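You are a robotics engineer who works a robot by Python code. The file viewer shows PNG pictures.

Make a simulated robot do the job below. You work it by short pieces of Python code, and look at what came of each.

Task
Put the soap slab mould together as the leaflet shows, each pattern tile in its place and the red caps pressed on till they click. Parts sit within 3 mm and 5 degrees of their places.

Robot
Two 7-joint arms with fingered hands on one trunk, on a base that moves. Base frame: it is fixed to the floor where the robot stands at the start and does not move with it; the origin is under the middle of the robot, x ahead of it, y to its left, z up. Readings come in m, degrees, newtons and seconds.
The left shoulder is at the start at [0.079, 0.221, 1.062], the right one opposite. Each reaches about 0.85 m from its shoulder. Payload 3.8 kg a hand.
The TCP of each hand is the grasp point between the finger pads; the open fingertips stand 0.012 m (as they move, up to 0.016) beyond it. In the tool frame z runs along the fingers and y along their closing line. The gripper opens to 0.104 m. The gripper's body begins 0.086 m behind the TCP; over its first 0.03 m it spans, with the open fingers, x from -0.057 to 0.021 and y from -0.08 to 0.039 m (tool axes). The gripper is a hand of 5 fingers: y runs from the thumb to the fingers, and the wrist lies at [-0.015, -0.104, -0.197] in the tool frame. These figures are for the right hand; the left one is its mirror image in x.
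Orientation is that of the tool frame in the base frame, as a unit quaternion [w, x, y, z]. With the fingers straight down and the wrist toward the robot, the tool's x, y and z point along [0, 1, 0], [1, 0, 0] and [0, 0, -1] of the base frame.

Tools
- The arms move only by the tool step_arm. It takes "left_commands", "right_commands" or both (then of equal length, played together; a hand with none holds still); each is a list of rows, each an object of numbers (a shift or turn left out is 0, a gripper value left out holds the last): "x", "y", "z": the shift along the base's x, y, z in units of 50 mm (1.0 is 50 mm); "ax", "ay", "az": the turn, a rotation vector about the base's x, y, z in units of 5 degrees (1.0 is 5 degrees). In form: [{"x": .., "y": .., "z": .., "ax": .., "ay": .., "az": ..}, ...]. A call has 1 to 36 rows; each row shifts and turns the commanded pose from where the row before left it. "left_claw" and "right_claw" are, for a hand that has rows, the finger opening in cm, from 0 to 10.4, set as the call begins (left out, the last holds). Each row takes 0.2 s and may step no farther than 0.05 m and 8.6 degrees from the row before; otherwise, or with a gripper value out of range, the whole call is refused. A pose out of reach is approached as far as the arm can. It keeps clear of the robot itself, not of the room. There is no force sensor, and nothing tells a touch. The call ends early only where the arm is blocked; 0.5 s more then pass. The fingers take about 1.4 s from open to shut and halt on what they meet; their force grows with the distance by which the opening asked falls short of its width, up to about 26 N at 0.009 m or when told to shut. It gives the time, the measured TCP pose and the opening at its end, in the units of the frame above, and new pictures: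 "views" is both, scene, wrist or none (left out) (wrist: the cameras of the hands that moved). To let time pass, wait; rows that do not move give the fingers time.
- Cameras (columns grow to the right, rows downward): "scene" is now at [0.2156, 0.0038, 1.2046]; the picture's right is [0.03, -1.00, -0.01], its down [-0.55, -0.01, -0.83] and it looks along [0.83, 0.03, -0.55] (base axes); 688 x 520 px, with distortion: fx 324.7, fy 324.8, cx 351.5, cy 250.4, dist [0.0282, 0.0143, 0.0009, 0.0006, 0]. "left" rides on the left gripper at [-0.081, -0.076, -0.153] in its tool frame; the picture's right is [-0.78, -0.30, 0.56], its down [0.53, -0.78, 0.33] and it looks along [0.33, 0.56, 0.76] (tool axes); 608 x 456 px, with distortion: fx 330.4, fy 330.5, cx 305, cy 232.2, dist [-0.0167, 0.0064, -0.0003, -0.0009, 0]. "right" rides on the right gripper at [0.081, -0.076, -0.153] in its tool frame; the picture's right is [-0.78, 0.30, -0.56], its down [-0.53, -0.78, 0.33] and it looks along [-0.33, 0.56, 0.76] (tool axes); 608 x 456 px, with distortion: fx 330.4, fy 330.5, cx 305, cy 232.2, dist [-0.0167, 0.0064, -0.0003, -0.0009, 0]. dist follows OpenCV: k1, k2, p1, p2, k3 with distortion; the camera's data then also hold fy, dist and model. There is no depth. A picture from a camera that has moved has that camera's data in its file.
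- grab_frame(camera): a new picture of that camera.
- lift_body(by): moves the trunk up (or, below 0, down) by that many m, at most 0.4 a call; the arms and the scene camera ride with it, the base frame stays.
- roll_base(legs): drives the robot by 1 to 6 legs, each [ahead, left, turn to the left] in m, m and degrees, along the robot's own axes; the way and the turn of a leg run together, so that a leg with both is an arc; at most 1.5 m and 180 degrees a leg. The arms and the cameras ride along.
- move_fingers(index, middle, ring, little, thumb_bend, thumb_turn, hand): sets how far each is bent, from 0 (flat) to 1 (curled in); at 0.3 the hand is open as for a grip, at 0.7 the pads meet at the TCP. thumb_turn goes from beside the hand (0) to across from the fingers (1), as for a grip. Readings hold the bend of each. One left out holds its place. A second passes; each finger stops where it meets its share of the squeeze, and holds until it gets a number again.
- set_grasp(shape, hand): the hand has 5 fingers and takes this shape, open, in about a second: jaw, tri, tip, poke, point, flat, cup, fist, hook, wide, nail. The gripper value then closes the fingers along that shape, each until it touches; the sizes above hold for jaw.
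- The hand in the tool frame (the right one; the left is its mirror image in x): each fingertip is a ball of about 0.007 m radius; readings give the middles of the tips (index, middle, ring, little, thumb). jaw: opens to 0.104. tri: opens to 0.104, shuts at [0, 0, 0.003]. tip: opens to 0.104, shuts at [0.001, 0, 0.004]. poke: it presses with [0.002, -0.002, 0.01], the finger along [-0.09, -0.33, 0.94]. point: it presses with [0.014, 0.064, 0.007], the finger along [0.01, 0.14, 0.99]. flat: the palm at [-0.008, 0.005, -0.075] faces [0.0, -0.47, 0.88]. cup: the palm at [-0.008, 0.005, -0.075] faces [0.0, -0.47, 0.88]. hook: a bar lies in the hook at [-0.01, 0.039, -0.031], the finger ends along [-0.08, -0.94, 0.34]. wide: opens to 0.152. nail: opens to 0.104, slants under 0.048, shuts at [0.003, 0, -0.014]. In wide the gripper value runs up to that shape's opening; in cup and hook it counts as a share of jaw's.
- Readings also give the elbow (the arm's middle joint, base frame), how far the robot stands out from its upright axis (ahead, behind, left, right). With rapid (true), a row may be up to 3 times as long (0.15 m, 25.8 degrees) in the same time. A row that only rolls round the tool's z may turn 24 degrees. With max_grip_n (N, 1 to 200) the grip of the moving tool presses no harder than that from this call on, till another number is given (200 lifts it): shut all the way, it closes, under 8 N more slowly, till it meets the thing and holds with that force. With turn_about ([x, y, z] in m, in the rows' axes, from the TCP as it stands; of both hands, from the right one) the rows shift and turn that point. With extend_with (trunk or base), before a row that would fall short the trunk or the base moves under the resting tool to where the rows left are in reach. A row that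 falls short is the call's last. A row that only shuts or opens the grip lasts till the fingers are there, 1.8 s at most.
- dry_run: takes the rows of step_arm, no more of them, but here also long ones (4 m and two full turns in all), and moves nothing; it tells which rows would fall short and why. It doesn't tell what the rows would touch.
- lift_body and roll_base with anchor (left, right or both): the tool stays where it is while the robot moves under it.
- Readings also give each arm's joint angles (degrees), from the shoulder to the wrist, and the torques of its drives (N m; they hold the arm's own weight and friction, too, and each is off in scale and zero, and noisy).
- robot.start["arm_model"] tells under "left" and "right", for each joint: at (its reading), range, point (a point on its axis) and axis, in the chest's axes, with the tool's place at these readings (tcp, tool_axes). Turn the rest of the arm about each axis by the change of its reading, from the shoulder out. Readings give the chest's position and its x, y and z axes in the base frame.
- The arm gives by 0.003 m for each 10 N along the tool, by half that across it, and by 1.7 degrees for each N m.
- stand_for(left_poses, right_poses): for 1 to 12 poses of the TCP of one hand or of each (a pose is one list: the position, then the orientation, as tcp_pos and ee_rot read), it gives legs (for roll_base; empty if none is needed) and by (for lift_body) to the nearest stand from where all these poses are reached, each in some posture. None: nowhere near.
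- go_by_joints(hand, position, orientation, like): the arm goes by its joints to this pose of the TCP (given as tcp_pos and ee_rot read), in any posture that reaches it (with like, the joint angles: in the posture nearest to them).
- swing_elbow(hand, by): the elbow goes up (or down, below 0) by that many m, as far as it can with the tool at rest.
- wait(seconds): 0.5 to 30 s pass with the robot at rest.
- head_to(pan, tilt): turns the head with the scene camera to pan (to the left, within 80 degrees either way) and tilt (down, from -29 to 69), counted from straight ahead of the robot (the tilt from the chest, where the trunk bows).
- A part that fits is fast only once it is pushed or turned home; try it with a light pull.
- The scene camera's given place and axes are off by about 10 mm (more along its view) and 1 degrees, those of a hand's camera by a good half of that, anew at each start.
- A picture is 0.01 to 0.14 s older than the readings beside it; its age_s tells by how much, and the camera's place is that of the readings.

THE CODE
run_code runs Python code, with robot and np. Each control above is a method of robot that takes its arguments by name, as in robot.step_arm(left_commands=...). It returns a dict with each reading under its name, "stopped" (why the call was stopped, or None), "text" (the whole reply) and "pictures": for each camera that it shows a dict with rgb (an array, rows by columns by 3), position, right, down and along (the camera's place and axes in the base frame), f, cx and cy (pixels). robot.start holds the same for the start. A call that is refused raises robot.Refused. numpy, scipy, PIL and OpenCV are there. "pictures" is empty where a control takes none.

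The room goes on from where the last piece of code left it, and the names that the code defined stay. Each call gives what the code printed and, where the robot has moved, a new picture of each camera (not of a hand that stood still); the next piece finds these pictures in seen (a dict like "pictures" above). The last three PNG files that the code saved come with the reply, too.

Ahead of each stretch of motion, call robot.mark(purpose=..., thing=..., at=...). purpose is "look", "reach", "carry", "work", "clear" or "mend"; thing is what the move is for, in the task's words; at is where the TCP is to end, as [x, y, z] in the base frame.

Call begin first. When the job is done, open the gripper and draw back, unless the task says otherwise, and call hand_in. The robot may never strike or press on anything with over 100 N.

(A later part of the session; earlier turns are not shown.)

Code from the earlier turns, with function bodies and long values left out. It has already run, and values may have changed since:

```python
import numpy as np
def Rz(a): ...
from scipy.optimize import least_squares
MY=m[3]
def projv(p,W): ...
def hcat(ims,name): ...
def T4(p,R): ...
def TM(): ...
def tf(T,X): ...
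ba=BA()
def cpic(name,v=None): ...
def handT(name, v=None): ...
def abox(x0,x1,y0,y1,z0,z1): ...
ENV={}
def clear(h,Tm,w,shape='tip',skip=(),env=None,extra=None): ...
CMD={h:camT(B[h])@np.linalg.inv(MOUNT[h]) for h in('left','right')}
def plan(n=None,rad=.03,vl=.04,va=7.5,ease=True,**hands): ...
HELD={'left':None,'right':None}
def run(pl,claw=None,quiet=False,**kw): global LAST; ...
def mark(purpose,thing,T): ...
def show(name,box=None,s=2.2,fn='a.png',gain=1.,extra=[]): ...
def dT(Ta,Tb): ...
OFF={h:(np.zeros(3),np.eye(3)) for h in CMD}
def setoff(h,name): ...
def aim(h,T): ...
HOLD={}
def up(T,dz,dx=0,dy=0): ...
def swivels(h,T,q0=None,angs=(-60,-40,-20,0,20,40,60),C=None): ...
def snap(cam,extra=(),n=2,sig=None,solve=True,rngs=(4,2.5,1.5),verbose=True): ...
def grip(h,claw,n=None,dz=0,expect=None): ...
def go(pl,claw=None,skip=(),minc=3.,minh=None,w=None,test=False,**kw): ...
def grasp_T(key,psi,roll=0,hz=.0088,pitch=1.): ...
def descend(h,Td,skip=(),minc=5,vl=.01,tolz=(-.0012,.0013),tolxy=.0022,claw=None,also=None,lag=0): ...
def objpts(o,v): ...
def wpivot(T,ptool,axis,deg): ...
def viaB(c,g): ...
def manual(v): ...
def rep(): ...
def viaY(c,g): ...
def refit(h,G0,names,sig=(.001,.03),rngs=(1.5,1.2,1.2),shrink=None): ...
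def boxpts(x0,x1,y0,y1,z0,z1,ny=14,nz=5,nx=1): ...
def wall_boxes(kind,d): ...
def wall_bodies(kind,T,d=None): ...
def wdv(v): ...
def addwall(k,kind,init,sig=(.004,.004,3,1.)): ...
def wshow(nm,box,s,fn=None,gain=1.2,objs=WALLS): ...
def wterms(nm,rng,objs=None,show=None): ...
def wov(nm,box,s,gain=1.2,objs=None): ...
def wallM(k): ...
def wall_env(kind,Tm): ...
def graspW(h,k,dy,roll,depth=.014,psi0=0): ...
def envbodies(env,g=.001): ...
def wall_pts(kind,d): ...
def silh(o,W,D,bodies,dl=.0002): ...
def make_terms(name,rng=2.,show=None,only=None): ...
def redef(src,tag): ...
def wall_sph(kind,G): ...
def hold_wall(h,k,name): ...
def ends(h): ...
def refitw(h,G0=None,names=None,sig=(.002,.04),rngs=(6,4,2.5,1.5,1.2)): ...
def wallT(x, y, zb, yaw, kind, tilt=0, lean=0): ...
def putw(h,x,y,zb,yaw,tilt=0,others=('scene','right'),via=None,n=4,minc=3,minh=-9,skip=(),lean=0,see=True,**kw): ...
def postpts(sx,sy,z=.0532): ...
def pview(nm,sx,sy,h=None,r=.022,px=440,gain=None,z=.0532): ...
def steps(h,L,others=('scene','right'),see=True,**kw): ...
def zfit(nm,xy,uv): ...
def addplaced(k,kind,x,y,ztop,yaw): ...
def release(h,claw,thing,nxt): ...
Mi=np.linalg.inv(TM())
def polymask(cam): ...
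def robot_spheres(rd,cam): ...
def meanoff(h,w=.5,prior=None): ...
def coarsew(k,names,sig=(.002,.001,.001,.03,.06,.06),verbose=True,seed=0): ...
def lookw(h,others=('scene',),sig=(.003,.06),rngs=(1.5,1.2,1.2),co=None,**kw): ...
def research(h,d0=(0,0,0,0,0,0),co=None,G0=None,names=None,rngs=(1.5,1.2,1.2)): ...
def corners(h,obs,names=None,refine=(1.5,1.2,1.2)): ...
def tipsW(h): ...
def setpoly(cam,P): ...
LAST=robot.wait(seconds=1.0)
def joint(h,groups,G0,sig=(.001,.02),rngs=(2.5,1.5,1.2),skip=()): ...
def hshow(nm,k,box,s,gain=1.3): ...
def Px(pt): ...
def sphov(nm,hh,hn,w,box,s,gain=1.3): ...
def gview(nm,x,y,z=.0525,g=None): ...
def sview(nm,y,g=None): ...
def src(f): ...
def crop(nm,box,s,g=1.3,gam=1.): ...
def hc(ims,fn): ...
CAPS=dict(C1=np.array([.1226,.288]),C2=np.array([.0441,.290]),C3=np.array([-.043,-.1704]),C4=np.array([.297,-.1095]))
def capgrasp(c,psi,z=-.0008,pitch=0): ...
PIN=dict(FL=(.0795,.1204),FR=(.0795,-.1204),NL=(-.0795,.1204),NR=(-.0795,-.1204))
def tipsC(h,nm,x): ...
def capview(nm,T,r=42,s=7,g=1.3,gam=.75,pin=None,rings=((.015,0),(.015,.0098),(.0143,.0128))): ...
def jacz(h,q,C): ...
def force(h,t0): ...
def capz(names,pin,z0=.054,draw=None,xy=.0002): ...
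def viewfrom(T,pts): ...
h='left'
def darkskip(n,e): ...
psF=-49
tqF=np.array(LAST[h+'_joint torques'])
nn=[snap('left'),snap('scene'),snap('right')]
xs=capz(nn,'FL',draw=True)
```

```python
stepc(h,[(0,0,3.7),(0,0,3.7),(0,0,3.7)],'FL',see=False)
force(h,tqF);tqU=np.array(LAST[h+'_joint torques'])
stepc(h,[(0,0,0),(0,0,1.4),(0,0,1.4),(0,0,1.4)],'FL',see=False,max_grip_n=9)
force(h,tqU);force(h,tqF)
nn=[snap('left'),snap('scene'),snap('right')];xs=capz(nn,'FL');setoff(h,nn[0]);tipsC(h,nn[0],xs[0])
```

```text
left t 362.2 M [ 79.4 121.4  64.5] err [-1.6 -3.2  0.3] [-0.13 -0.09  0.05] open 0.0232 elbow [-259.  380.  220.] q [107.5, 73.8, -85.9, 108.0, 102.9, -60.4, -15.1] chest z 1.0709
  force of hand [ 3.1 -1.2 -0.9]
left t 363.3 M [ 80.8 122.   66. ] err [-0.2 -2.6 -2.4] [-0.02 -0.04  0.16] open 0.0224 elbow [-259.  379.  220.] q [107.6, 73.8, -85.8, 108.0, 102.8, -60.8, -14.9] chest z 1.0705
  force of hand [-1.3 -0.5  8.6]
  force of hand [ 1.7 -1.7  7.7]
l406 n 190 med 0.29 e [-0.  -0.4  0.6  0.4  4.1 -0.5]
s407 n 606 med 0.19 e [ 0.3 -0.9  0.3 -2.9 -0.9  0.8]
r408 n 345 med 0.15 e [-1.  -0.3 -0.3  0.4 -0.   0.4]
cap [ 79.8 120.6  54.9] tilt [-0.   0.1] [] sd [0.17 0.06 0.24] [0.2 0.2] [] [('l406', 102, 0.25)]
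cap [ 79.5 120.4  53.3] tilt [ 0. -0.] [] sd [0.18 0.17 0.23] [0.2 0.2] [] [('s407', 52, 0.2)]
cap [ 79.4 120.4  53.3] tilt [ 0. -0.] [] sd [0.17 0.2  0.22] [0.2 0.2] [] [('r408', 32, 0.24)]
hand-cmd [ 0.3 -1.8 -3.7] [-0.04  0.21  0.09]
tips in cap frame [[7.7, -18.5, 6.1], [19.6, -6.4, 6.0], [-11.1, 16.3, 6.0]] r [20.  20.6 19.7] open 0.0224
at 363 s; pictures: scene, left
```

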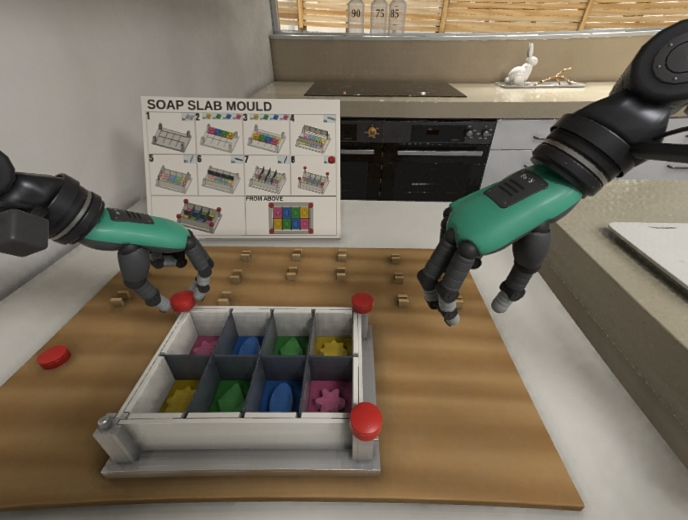

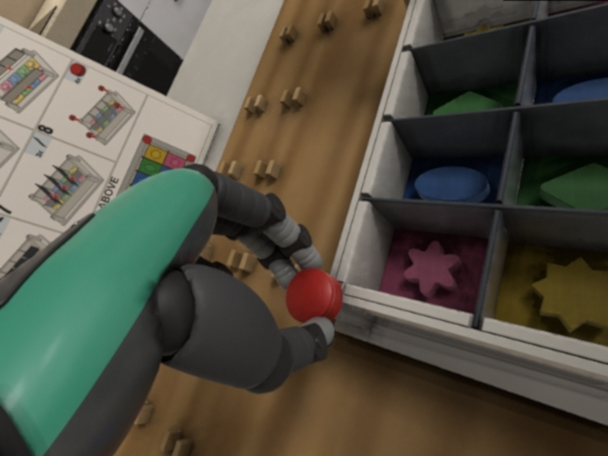

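```python
def reloc(nm,tries=24,seed=0):
    rs=np.random.RandomState(seed);best=None;v0=ba.v['e'+nm].copy()
    for i in range(tries):
        ba.v['e'+nm]=v0.copy() if i==0 else np.r_[rs.randn(3)*.0012,rs.randn(3)*.003]
        for rng in(4,2.5,1.5,1.5): t=make_terms(nm,rng);ba.solve(t,['e'+nm])
        r=np.abs(np.concatenate([f[0](ba.v) for f in t]))*.4;sc=(r<.6).sum()
        if best is None or sc>best[0]: best=(sc,ba.v['e'+nm].copy(),len(r),np.median(r))
    ba.v['e'+nm]=best[1];print(nm,best[0],best[2],round(best[3],2),(best[1]*1000).round(1))
reloc('l406',10);xs=capz(['l406'],'FL');setoff(h,'l406');tipsC(h,'l406',xs[0])
hcat([show('l406',(250,0,608,456),2,None,1.4)],'b.png')
```

```text
l406 240 319 0.28 [ 1.2  0.6 -0.6  5.2  5.2 -3. ]
cap [ 79.2 120.5  53. ] tilt [-0.  -0.1] [] sd [0.15 0.05 0.22] [0.2 0.2] [] [('l406', 103, 0.14)]
hand-cmd [-1.6 -1.9 -3.8] [-0.35  0.22  0.02]
tips in cap frame [[6.3, -18.5, 8.0], [18.2, -6.5, 7.8], [-12.4, 16.3, 7.8]] r [19.6 19.3 20.5] open 0.0224
at 363 s; pictures: b.png
```

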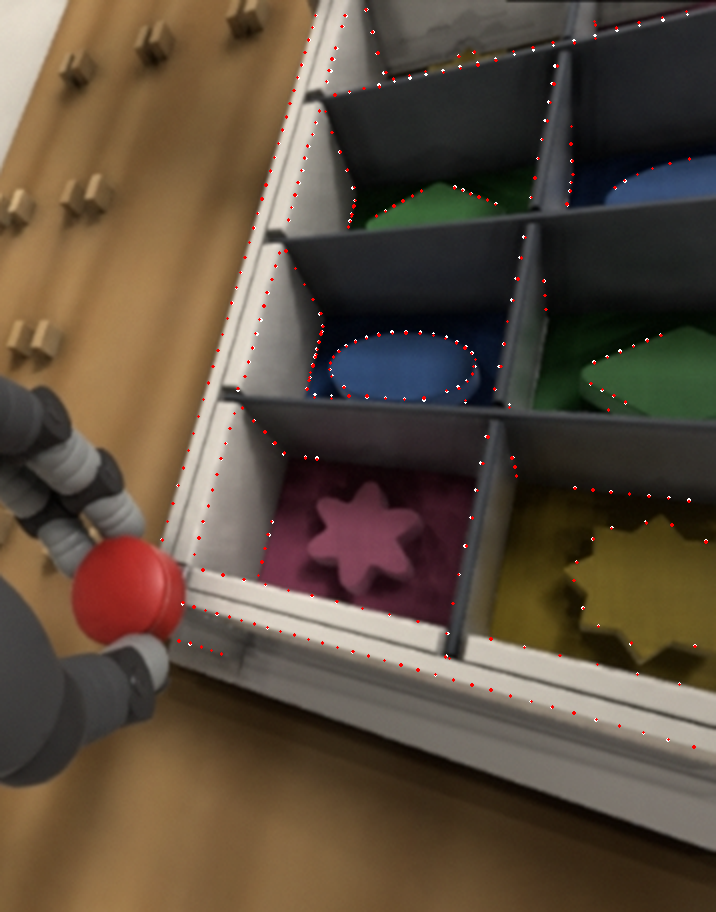

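```python
ENV['capFL']=abox(79.5-14,79.5+14,120.4-14,120.4+14,53.2,67.5)
xc=fitcap(['l385','l388','s386','r387'],[*CAPS['C2'],-.0141],sig=(.003,.003,.0004,.001,.001),rngs=(4,2,1.5),draw=None,skip=darkskip)
CAPS['C2']=xc[:2].copy()
OFF[h]=(Rz(MY)@np.array([-.001,-.0028,.0004]),np.eye(3))
Tg=capgrasp(CAPS['C2'],-95,-.0014)
Th=aim(h,up(Tg,.022))
release(h,4.0,'third red cap',up(CMD[h],.04))
pl=plan(left=[up(CMD[h],.04),aim(h,up(Tg,.08,.004,-.02)),Th],rad=.02,vl=.03)
for T in pl[h]: print(((Mi@T)[:3,3]*1000).round(),end=' ')
mark('reach','fourth red cap',Tg)
go(pl,skip=('capFL','pinFL','C2'),minc=0)
n1=snap('left');n2=snap('scene');n3=snap('right');reloc(n1,6);setoff(h,n1)
capz([n2,n3],'FL')
x=fitcap([n1,n2,n3],[*CAPS['C2'],-.0141],sig=(.003,.003,.0004,.001,.001),rngs=(6,3,2,1.5),pad=40,skip=darkskip)
tipsC(h,n1,x)
```

```text
cap [ 45.4 290.6 -14.5] tilt [ 0. -0.] [] sd [0.04 0.06 0.1 ] [0.1 0.1] [] [('l385', 95, 0.25), ('l388', 102, 0.6), ('s386', 60, 0.45), ('r387', 34, 0.29)]
left t 364.8 M [ 80.1 121.   68.2] err [-0.9 -3.6 -0.2] [-0.23 -0.14  0.06] open 0.0381 elbow [-259.  379.  220.] q [107.8, 73.7, -85.6, 107.9, 103.0, -60.9, -14.8] chest z 1.0706
tips [-0.0084  0.0273  0.0041] [0.0084 0.027  0.0038] [ 0.0246 -0.0077 -0.057 ] [-0.0007 -0.0277  0.0038] [0.54, 0.55, 0.96, 0.97, 0.55, 1.0]
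[ 81. 125.  84.] [ 80. 128. 106.] [ 76. 149. 104.] [ 72. 170.  99.] [ 67. 192.  95.] [ 63. 214.  90.] [ 58. 236.  86.] [ 54. 258.  81.] [ 50. 276.  72.] [ 48. 285.  47.] [ 47. 292.  28.] [ 46. 294.  20.] left 12 rows; hand (9.3, 'postFL2', 1) load (99, '', 0) 
left t 367.7 M [ 47.  291.3  20.6] err [ 0.6 -3.1  0.4] [-0.22 -0.12  0.19] open 0.0381 elbow [-254.  378.  211.] q [99.3, 73.8, -83.7, 74.7, 125.5, -92.6, -91.2] chest z 1.0747
l409 n 206 med 0.21 e [ 0.4 -2.9 -0.2 -3.2  2.6  0.2]
s410 n 601 med 0.18 e [ 0.6 -0.5  0.3 -2.1 -1.5  0.6]
r411 n 344 med 0.16 e [-0.7 -0.2 -0.3  0.8 -0.6  0.8]
l409 175 203 0.2 [ 0.4 -2.9 -0.2 -3.1  2.6  0.1]
hand-cmd [-0.9 -1.3  1.6] [-0.05 -0.03  0.2 ]
cap [ 79.5 120.5  53.5] tilt [ 0. -0.] [] sd [0.18 0.16 0.23] [0.2 0.2] [] [('s410', 51, 0.16)]
cap [ 79.3 120.5  53.5] tilt [ 0. -0.] [] sd [0.16 0.2  0.19] [0.2 0.2] [] [('r411', 44, 0.23)]
cap [ 44.7 291.2 -14.8] tilt [-0. -0.] [] sd [0.07 0.07 0.11] [0.1 0.1] [] [('l409', 86, 0.17), ('s410', 44, 0.16), ('r411', 30, 0.34)]
tips in cap frame [[-9.9, -24.7, 32.5], [6.9, -25.8, 32.8], [2.4, 29.5, 32.8]] r [26.6 26.7 29.6] open 0.0381
at 368 s; pictures: scene, left, cap.png
```

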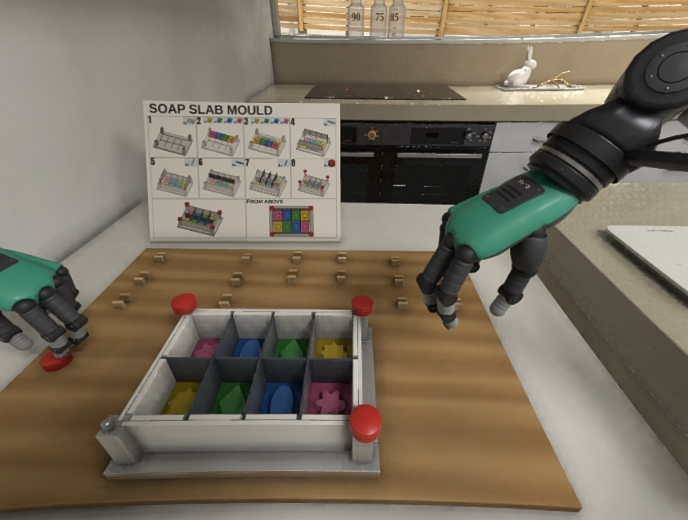

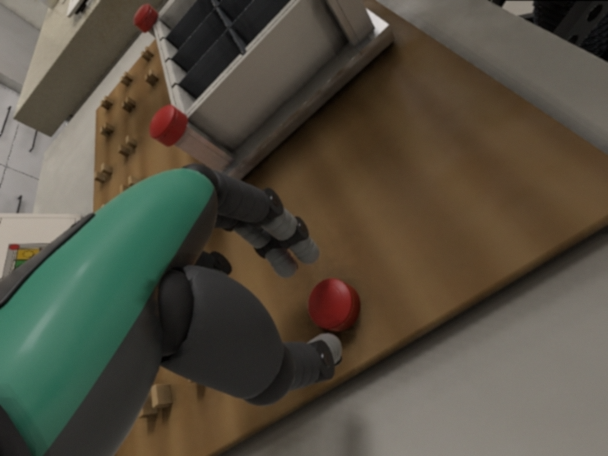

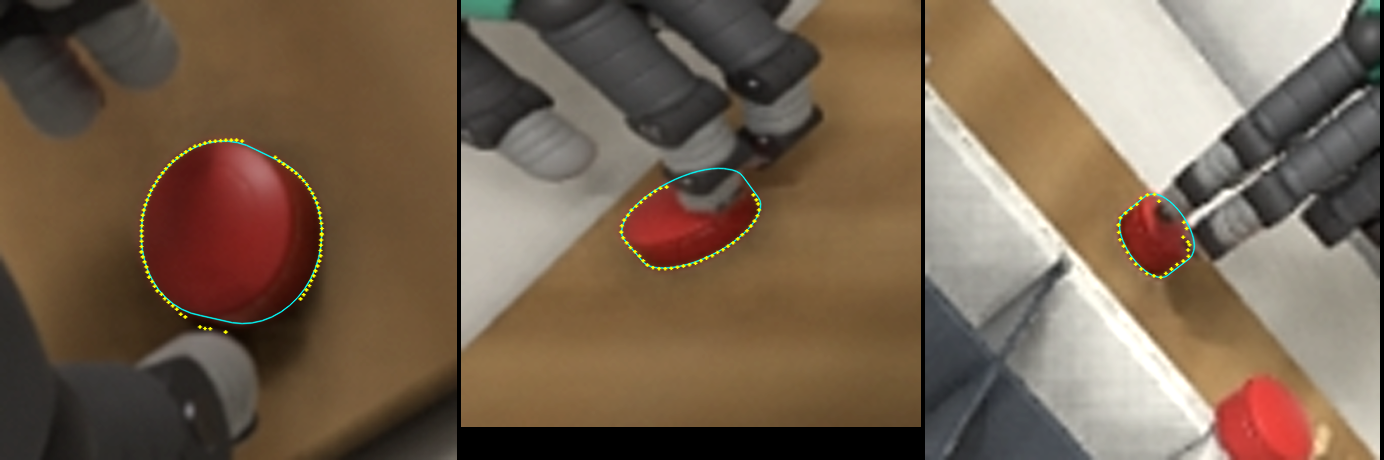

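```python
CAPS['C2']=x[:2].copy()
OFF[h]=(Rz(MY)@np.array([-.0009,-.0016,.0012]),OFF[h][1])
Tg=capgrasp(CAPS['C2'],-95,-.0018)
pl=plan(vl=.008,left=[aim(h,Tg)])
go(pl,skip=('C2',))
n1=snap('left');n2=snap('scene');n3=snap('right');reloc(n1,6);setoff(h,n1);print('at grasp',*dT(handT(n1),Tg))
x=fitcap([n1,n2],[*CAPS['C2'],-.0145],sig=(.003,.003,.0005,.001,.001),rngs=(4,2,1.5),pad=50,skip=darkskip)
tipsC(h,n1,x);print((np.linalg.inv(handT(n1))@capT(x))[:3,3]*1000)
```

```text
left 5 rows; hand (64.7, 'rackL1', 5) load (99, '', 0) 
left t 369.1 M [ 44.8 290.9  -2.4] err [-1.  -2.9  0.6] [-0.28 -0.15  0.27] open 0.0381 elbow [-259.  378.  203.] q [96.5, 73.9, -84.1, 75.1, 125.5, -89.9, -92.9] chest z 1.0747
l412 n 158 med 0.24 e [ 0.7 -1.7 -1.2 -2.6  3.1  2.5]
s413 n 601 med 0.19 e [ 0.5 -0.6  0.4 -2.4 -1.2  0.7]
r414 n 343 med 0.16 e [-0.8 -0.3 -0.3  0.3 -0.3  0.5]
l412 123 157 0.24 [ 0.7 -1.7 -1.2 -2.6  3.1  2.5]
hand-cmd [-1.2 -2.4  1.4] [-0.1  -0.06  0.37]
at grasp [-0.3 -0.8  0.2] [-0.05 -0.03  0.18]
cap [ 44.7 291.4 -15. ] tilt [-0.  0.] [] sd [0.09 0.1  0.16] [0.1 0.1] [] [('l412', 65, 0.19), ('s413', 33, 0.17)]
tips in cap frame [[-10.8, -26.5, 9.3], [6.0, -27.6, 9.6], [1.5, 27.7, 9.6]] r [28.6 28.2 27.7] open 0.0381
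[ 0.114   0.0172 13.3779]
at 369 s; pictures: scene, left, cap.png
```

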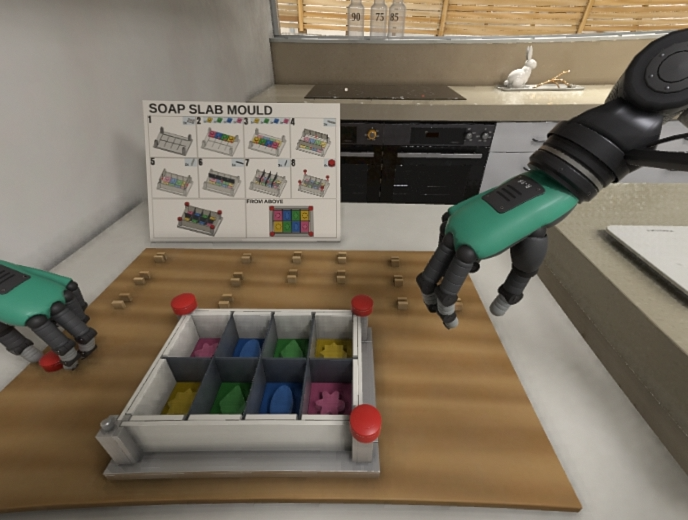

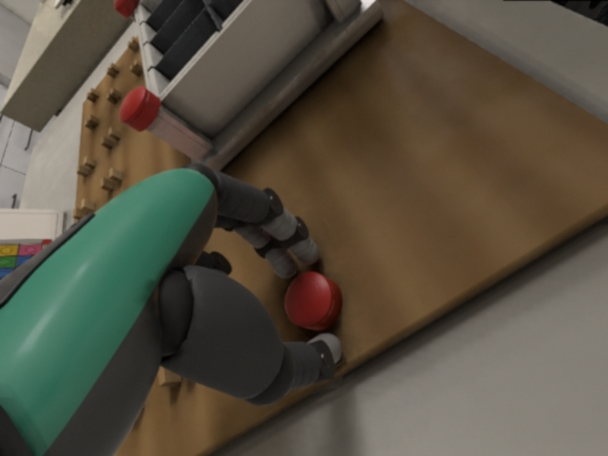

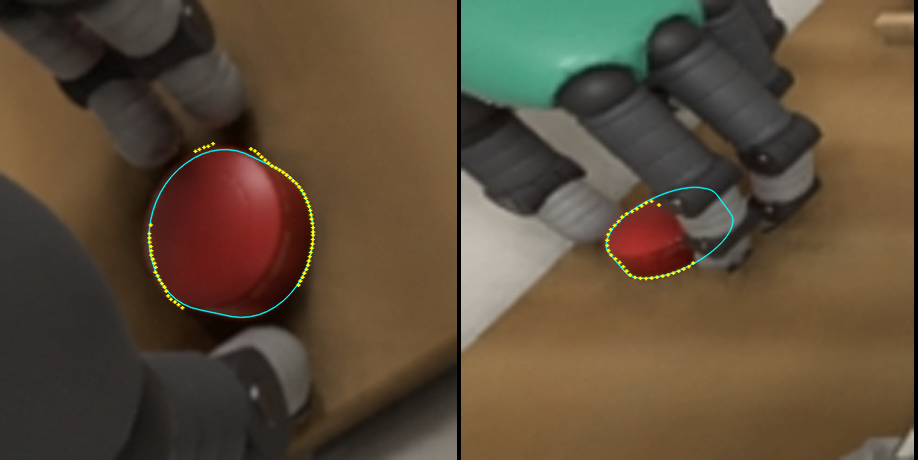

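```python
grip(h,2.3,12,dz=-.0007)
run({h:[CMD[h].copy()]})
n1=snap('left');n2=snap('scene');reloc(n1,5);setoff(h,n1)
x=fitcap([n1,n2],[*x[:2],-.0147],sig=(.003,.003,.0004,.001,.001),rngs=(4,2,1.5),pad=40,skip=darkskip)
tipsC(h,n1,x)
hold_cap(h,n1,x);ENV.pop('C2');print(HOLD[h]['G'][:3,3]*1000)
OFF[h]=(Rz(MY)@np.array([-.0012,-.0023,0.0003]),np.eye(3))
psN=-129
Tf=caphand(h,*PIN['NL'],.0532,psN)
Th=aim(h,caphand(h,*PIN['NL'],.073,psN))
T1=up(CMD[h],.04,0,0)
T2=aim(h,caphand(h,-.025,.195,.086,-116))
T3=aim(h,caphand(h,*PIN['NL'],.09,psN))
print('final',clear(h,Mi@Tf,.027,'tri'))
pl=plan(left=[T1,T2,T3,Th],rad=.025,vl=.028,va=7)
pl[h]=[up(CMD[h],.005)]+pl[h]
go(pl,test=True)
for T in pl[h]: print(((Mi@T@HOLD[h]['G'])[:3,3]*1000).round(),end=' ')
swivels(h,Tf,angs=(-20,0,20))
```

```text
left t 370.4 M [ 44.7 291.3  -2.4] err [-1.  -2.5  1.3] [-0.28 -0.15  0.27] open 0.0259 elbow [-259.  378.  203.] q [96.5, 73.9, -84.1, 75.1, 125.5, -90.0, -92.9] chest z 1.0746
tips [-0.0085  0.0185  0.0042] [0.0089 0.0188 0.0029] [ 0.0252 -0.0064 -0.0616] [ 0.0005 -0.0208  0.0031] [0.61, 0.61, 0.99, 1.0, 0.6, 1.0]
left t 370.8 M [ 44.7 291.2  -2.4] err [-1.  -2.6  1.3] [-0.28 -0.15  0.27] open 0.0258 elbow [-259.  378.  203.] q [96.5, 73.9, -84.1, 75.1, 125.5, -90.0, -92.9] chest z 1.0746
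l415 n 159 med 0.26 e [ 0.7 -1.7 -1.1 -2.3  3.2  2.5]
s416 n 604 med 0.18 e [ 0.5 -0.6  0.4 -2.4 -1.3  0.7]
l415 124 158 0.26 [ 0.7 -1.7 -1.1 -2.3  3.2  2.5]
hand-cmd [-1.2 -2.1  2. ] [-0.11 -0.06  0.38]
cap [ 44.6 290.6 -14. ] tilt [-0. -0.] [] sd [0.09 0.1  0.15] [0.1 0.1] [] [('l415', 87, 0.34), ('s416', 26, 0.22)]
tips in cap frame [[-10.1, -16.6, 8.1], [7.2, -18.4, 9.4], [2.2, 21.8, 9.1]] r [19.4 19.7 21.9] open 0.0258
[ 0.1664  1.1018 12.2467]
final (np.float64(0.6), 'LW1p')
left 13 rows; hand (12.1, 'pinNL', 13) load (9.7, 'pinNL', 13) 
[ 46. 293. -11.] [ 46. 293.  -0.] [ 44. 290.  24.] [ 31. 272.  37.] [ 17. 253.  50.] [  3. 234.  62.] [-11. 215.  74.] [-25. 195.  85.] [-41. 174.  87.] [-56. 153.  88.] [-72. 131.  89.] [-78. 123.  81.] [-78. 123.  73.]    -20 err 0.000 miss 0.000 [-257.  370.  154.] [  64.   68.  -36.  114.  122. -105.  -77.]
   0 err 0.000 miss 0.000 [-270.  383.  237.] [117.  76. -97. 114. 132. -92. -86.]
   20 err 0.000 miss 0.005 [-276.  368.  314.] [ 160.   66. -147.  114.  144.  -82.  -98.]
at 371 s; pictures: scene, left, cap.png
```

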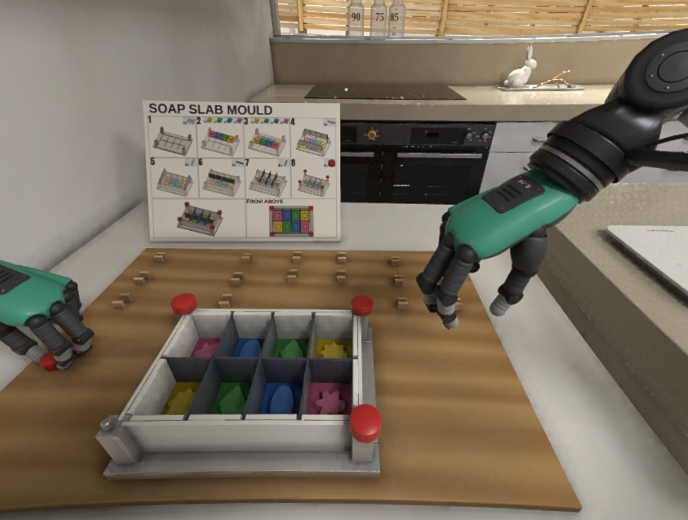

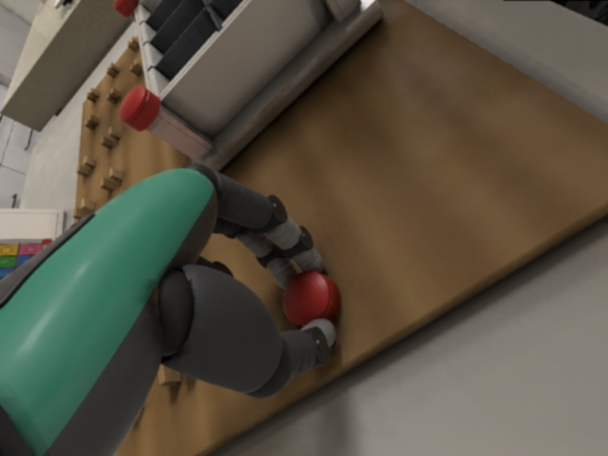

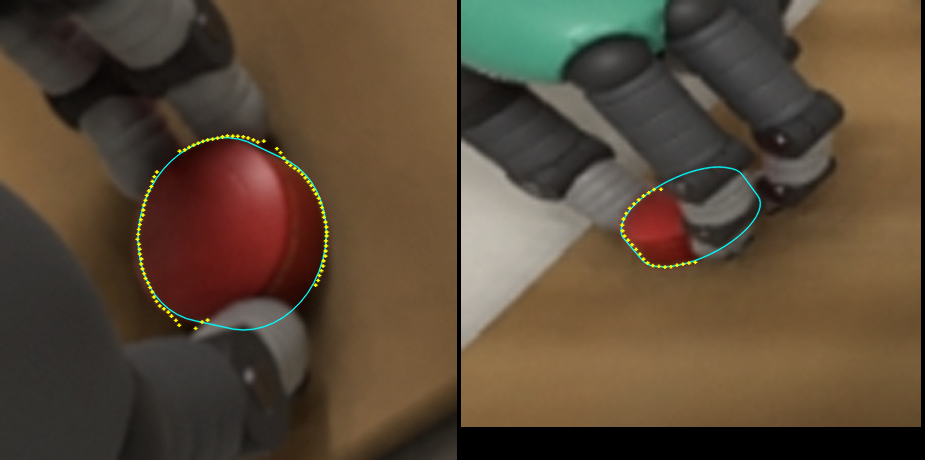

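```python
psN=-132
Tf=caphand(h,*PIN['NL'],.0532,psN)
Th=aim(h,caphand(h,*PIN['NL'],.073,psN))
T3=aim(h,caphand(h,*PIN['NL'],.09,psN))
pl=plan(left=[T1,T2,T3,Th],rad=.025,vl=.028,va=7)
pl[h]=[up(CMD[h],.005)]+pl[h]
mark('carry','fourth red cap',Tf)
go(pl)
x=lookc(h,('scene','right'),pin='NL',sig=(.002,.002,.0015,.05,.05),rngs=(6,4,2,1.5))
hcat([show(HOLD[h]['names'][0],(100,100,500,456),2.4,None,1.4)],'b.png')
```

```text
left 13 rows; hand (12.2, 'pinNL', 13) load (9.7, 'pinNL', 13) 
left t 373.7 M [-78.9 122.7  85.8] err [-1.2 -0.9  0.9] [ 0.21  0.07 -0.11] open 0.0216 elbow [-257.  378.  220.] q [102.4, 73.7, -77.3, 113.3, 131.6, -98.9, -84.2] chest z 1.075
l417 n 78 med 0.32 e [ 1.7 -2.2 -3.   1.3 -2.1  0.7]
s418 n 579 med 0.17 e [ 0.4 -0.7  0.4 -2.8 -1.2  0.8]
r419 n 344 med 0.16 e [-0.9 -0.2 -0.2  0.4 -0.1  0.4]
cap [-79.7 123.2  75.2] tilt [ 0. -0.] [] sd [2.  2.  1.5] [2.9 2.9] [] [('l417', 0, 0), ('s418', 0, 0), ('r419', 0, 0)]
  slip [0. 0. 0.] [0. 0.] from pin [-0.2  2.8]
hand-cmd [-1.4  0.5  2.5] [ 0.   -0.03 -0.04]
tips in cap frame [[-18.5, -6.8, 8.2], [-5.2, -19.4, 8.6], [13.3, 14.8, 9.4]] r [19.7 20.1 19.9] open 0.0216
  hand z 87.5
at 374 s; pictures: scene, left, cap.png, b.png
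```

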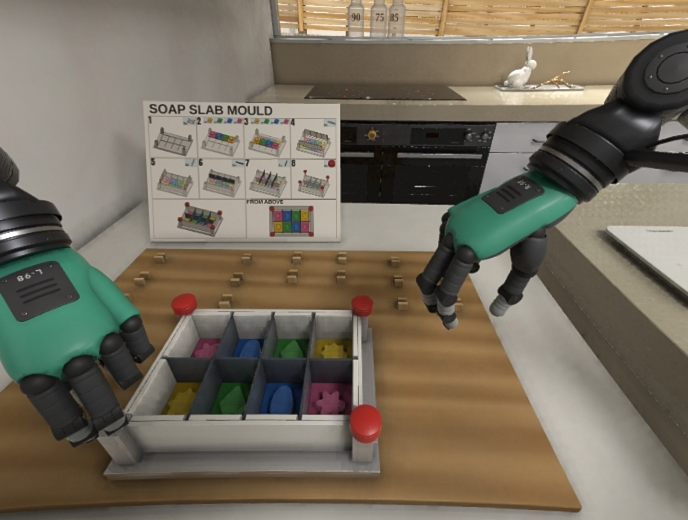

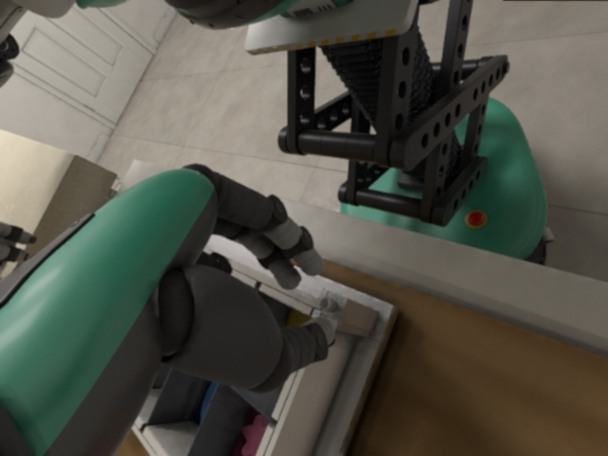

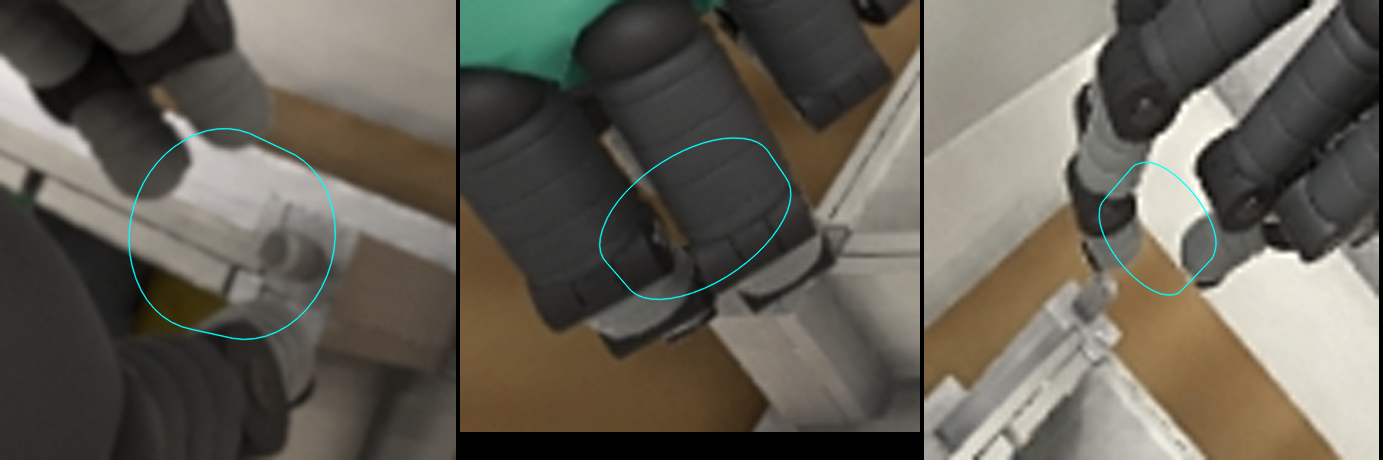

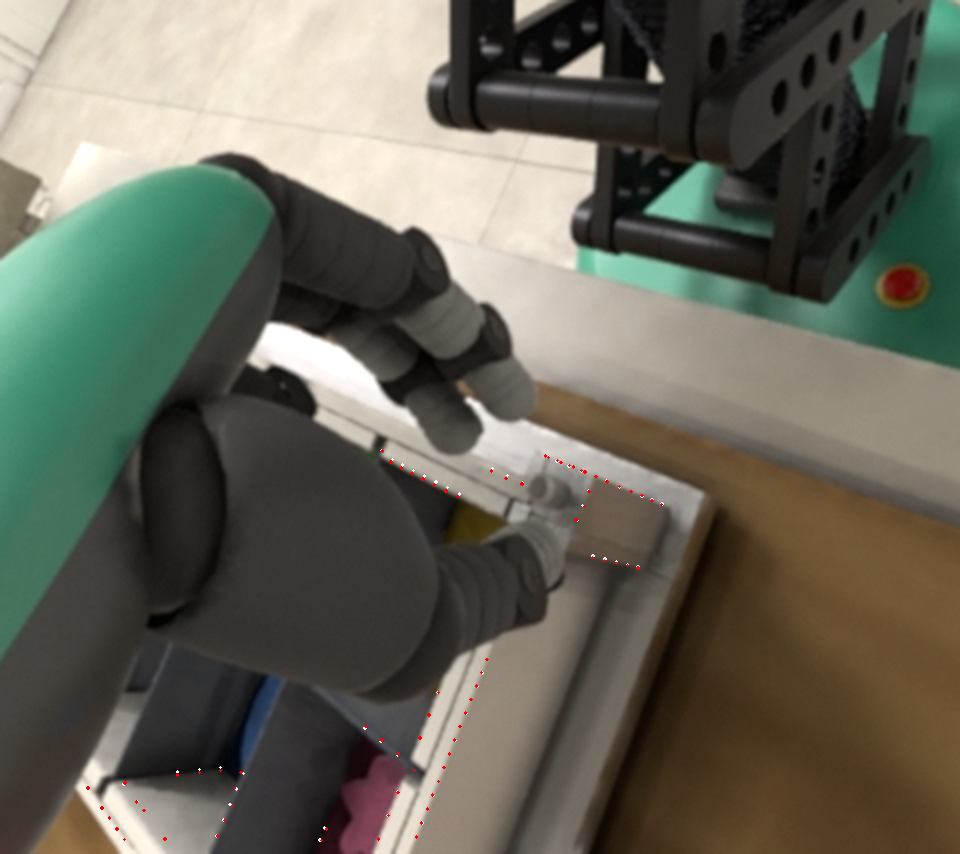

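```python
HELD[h]=None
hc([crop('r419',(250,0,560,230),4,1.0)],'a.png')
hc([crop('r414',(250,0,560,230),4,1.0)],'b.png')
```

```text
at 374 s; pictures: a.png, b.png
```

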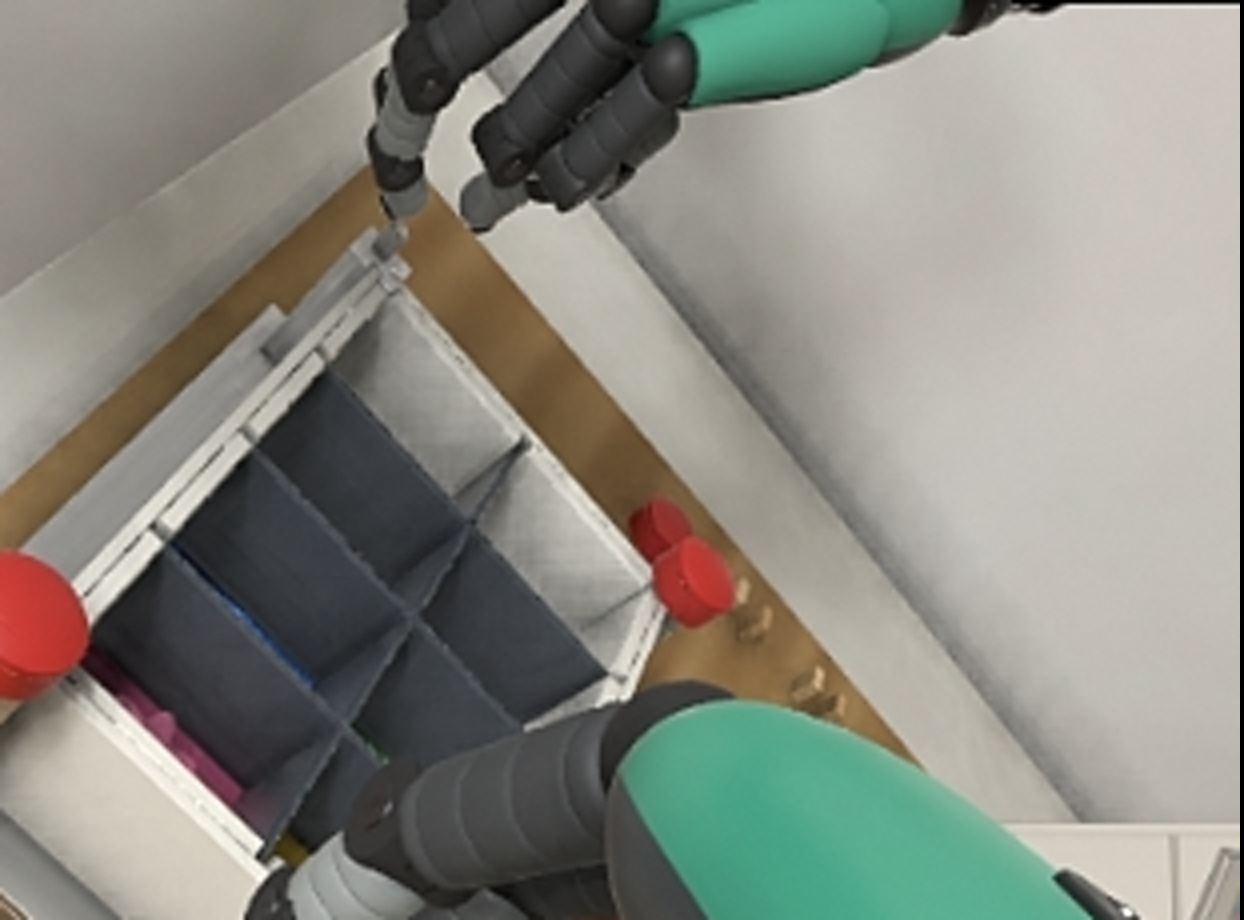

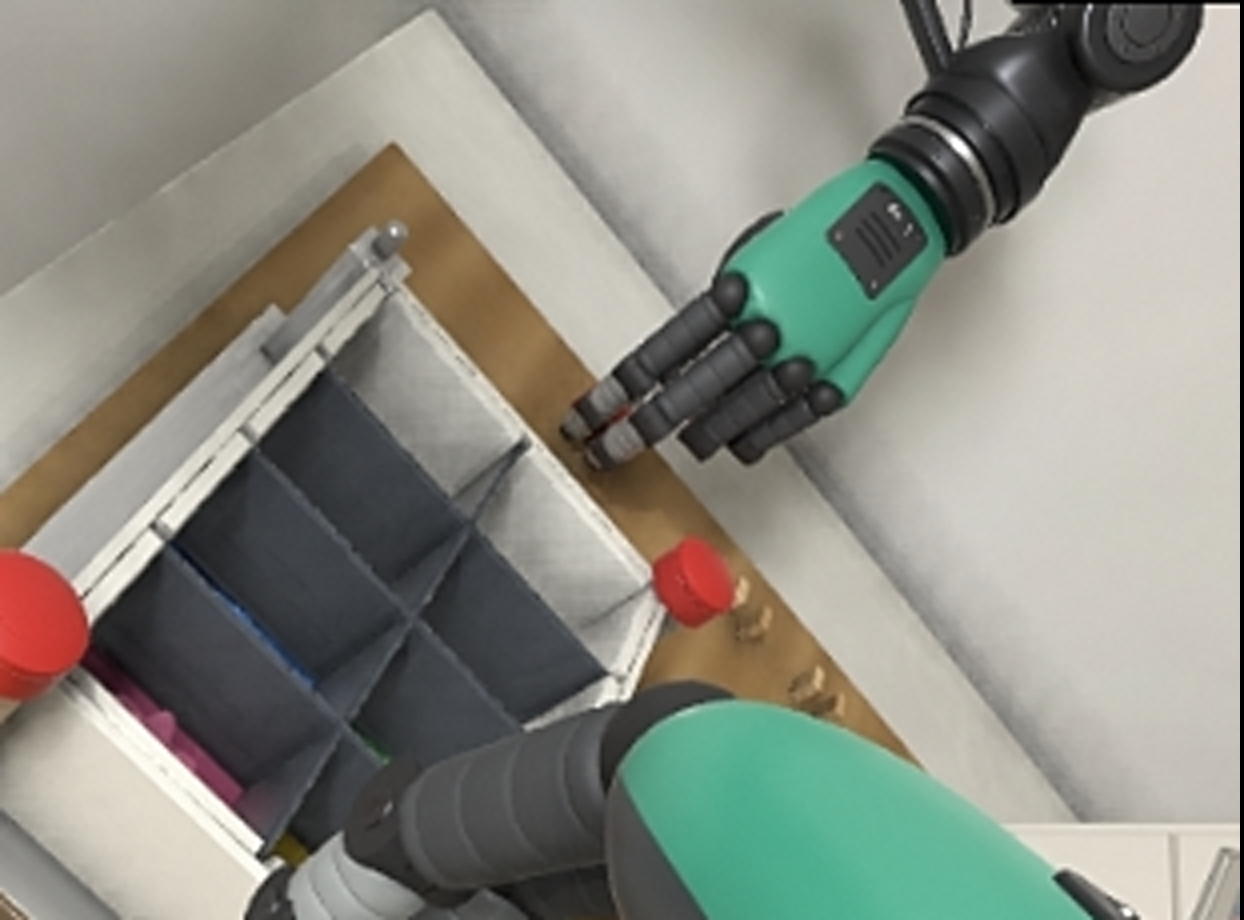

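```python
p=cpic('r419');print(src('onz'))
def bproj(nm,uv,z):
    p=cpic(nm);f=lambda xy:projv(p,tf(TM(),np.array([[xy[0],xy[1],z]])))[0]-uv
    return least_squares(f,[.05,.25]).x
xy=bproj('r419',np.array([415.2,132.3]),-.007);print(xy)
def nearFL(n,e):
    c=projv(cpic(n),tf(TM(),np.array([[*PIN['FL'],.06]])))[0];return darkskip(n,e)|(np.linalg.norm(e[:,:2]-c,axis=1)<12.5)
x=fitcap(['r419'],[*xy,-.0143],sig=(.01,.01,.0003,.001,.001),rngs=(3,2,1.5),pad=14,skip=nearFL)
hc([crop('r419',(395,112,445,162),14,1.2,.8),crop('r411',(378,85,428,135),14,1.2,.8)],'a.png')
```

```text
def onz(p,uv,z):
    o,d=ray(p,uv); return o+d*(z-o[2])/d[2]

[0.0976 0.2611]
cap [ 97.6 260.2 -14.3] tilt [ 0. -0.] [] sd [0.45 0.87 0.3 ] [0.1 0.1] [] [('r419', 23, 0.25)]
at 374 s; pictures: cap.png, a.png
```

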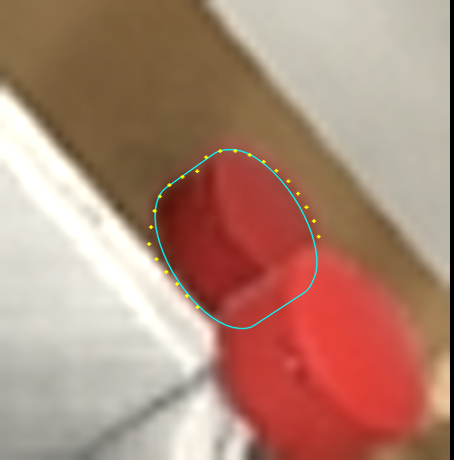

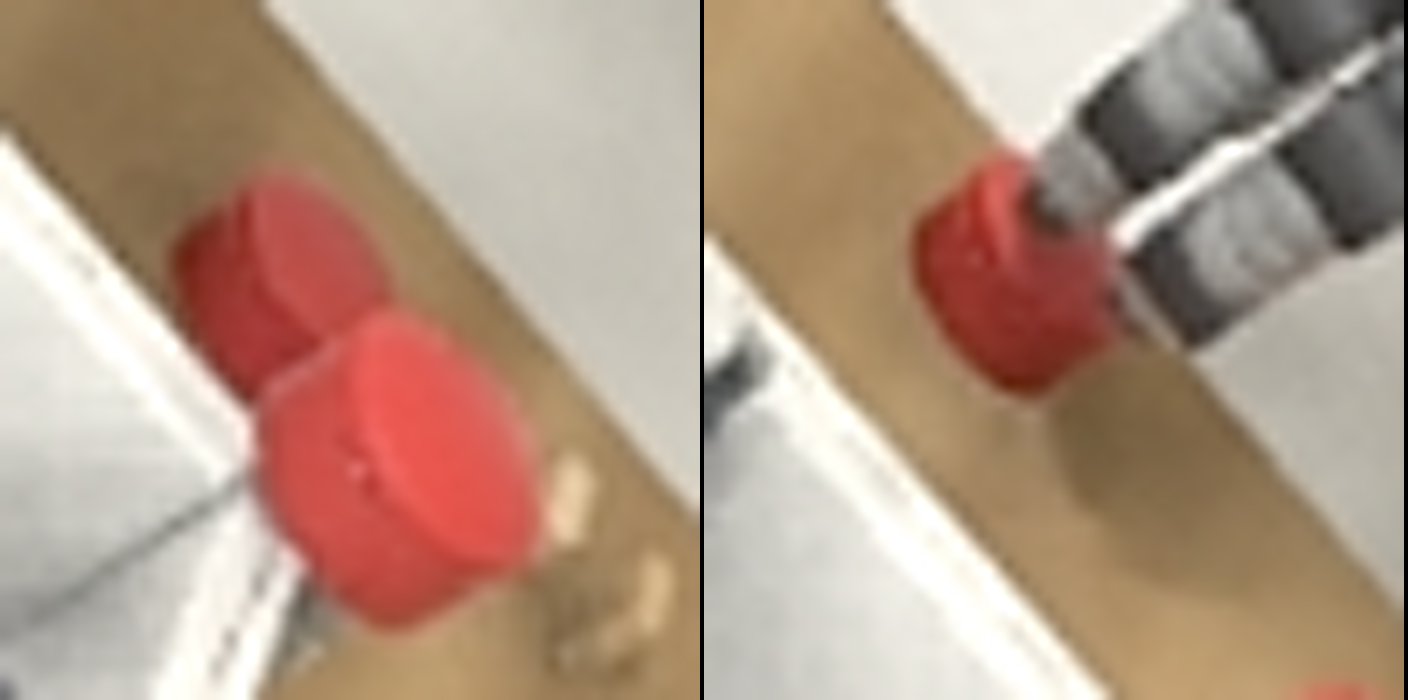

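```python
CAPS['C2']=x[:2].copy()
OFF[h]=(Rz(MY)@np.array([-.001,-.0024,.0008]),np.eye(3))
Tg=capgrasp(CAPS['C2'],-100,-.0022)
Th=aim(h,up(Tg,.024))
pl=plan(left=[up(CMD[h],.012,.012,.012),aim(h,up(Tg,.08,-.02,-.012)),Th],rad=.025,vl=.033)
mark('mend','fourth red cap',Tg)
go(pl,claw={h:4.0})
n1=snap('left');n2=snap('scene');n3=snap('right');reloc(n1,8);setoff(h,n1)
x=fitcap([n1,n2],[*CAPS['C2'],-.0143],sig=(.004,.004,.0005,.001,.001),rngs=(8,4,2,1.5),pad=40,skip=darkskip)
tipsC(h,n1,x)
```

```text
left 10 rows; hand (14.9, 'pinNL', 1) load (99, '', 0) 
left t 376.1 M [ 96.8 259.3  22.1] err [-2.  -4.3  1.1] [0.   0.11 0.21] open 0.0383 elbow [-197.  344.  208.] q [100.3, 60.2, -83.1, 61.4, 123.5, -96.3, -94.5] chest z 1.0725
l420 n 161 med 0.18 e [ 1.3 -0.3 -1.  -2.4  2.1  0.6]
s421 n 599 med 0.18 e [ 0.4 -0.6  0.3 -2.2 -1.   1. ]
r422 n 344 med 0.15 e [-0.7 -0.1 -0.2  0.7 -0.6  1. ]
l420 134 161 0.19 [ 1.2 -0.3 -1.  -2.4  2.1  0.7]
hand-cmd [-2.  -3.7  0.7] [0.17 0.04 0.14]
cap [ 97.9 262.9 -14.6] tilt [-0. -0.] [] sd [0.08 0.08 0.14] [0.1 0.1] [] [('l420', 81, 0.17), ('s421', 38, 0.08)]
tips in cap frame [[-15.6, -28.6, 32.7], [3.2, -30.6, 32.6], [4.1, 24.0, 33.8]] r [32.5 30.8 24.4] open 0.0383
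at 376 s; pictures: scene, left, cap.png
```

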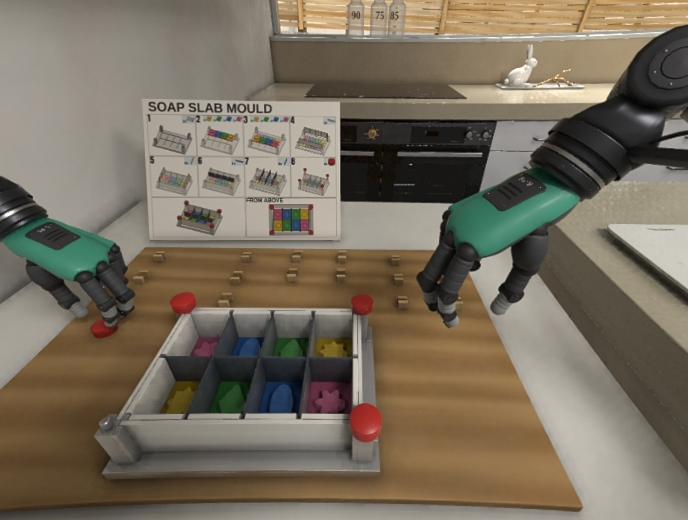

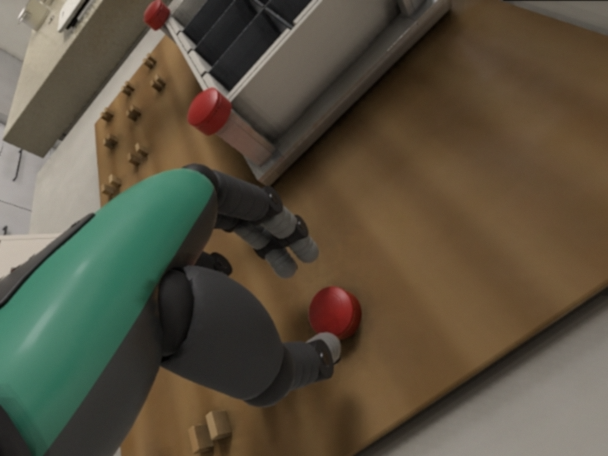

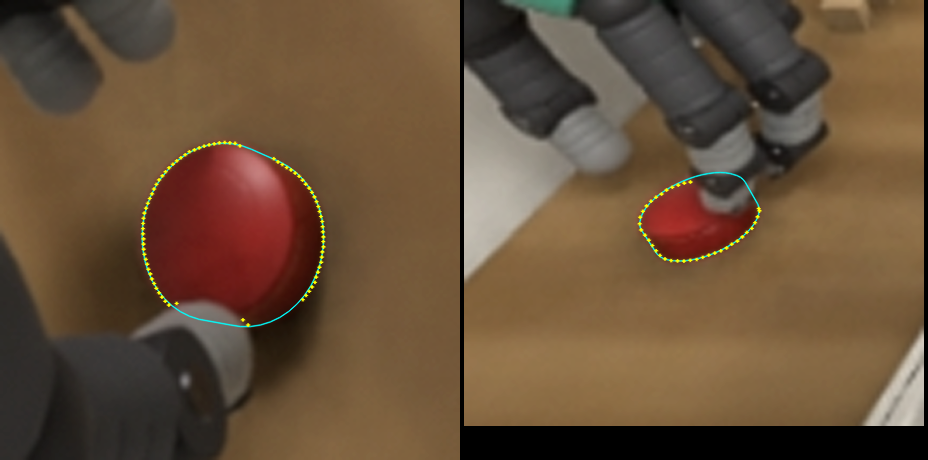

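```python
CAPS['C2']=x[:2].copy()
OFF[h]=(Rz(MY)@np.array([-.0016,-.0033,.0008]),OFF[h][1])
Tg=capgrasp(CAPS['C2'],-100,-.0022)@T4([.0007,0,0],np.eye(3))
pl=plan(vl=.008,left=[aim(h,up(Tg,.014)),aim(h,Tg)])
go(pl)
n1=snap('left');n2=snap('scene');reloc(n1,8);setoff(h,n1);print('at grasp',*dT(handT(n1),Tg))
x=fitcap([n1,n2],[*CAPS['C2'],-.0146],sig=(.003,.003,.0004,.001,.001),rngs=(4,2,1.5),pad=50,skip=darkskip)
tipsC(h,n1,x);print((np.linalg.inv(handT(n1))@capT(x))[:3,3]*1000)
```

```text
left 5 rows; hand (30.7, 'rackL1', 5) load (99, '', 0) 
left t 377.3 M [ 99.8 265.2  -2.5] err [-0.6 -1.9  0.5] [0.28 0.04 0.35] open 0.0383 elbow [-194.  345.  201.] q [97.7, 59.7, -83.1, 59.8, 123.1, -94.7, -97.1] chest z 1.0725
l423 n 110 med 0.2 e [-0.1 -1.1  0.4 -3.1  3.8  2. ]
s424 n 601 med 0.18 e [ 0.4 -0.5  0.4 -2.2 -1.   1. ]
l423 83 108 0.2 [-0.  -1.1  0.3 -3.1  3.8  1.9]
hand-cmd [-1.4 -2.3  1.5] [ 0.44 -0.05  0.22]
at grasp [0.2 1.  0.7] [ 0.28 -0.09  0.09]
cap [ 98.  263.1 -14.3] tilt [-0. -0.] [] sd [0.1  0.11 0.18] [0.1 0.1] [] [('l423', 79, 0.46), ('s424', 28, 0.27)]
tips in cap frame [[-13.5, -23.7, 9.0], [5.3, -25.8, 9.0], [6.2, 28.9, 10.3]] r [27.3 26.3 29.5] open 0.0383
[-0.6659  1.9591 12.7439]
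at 377 s; pictures: scene, left, cap.png
```

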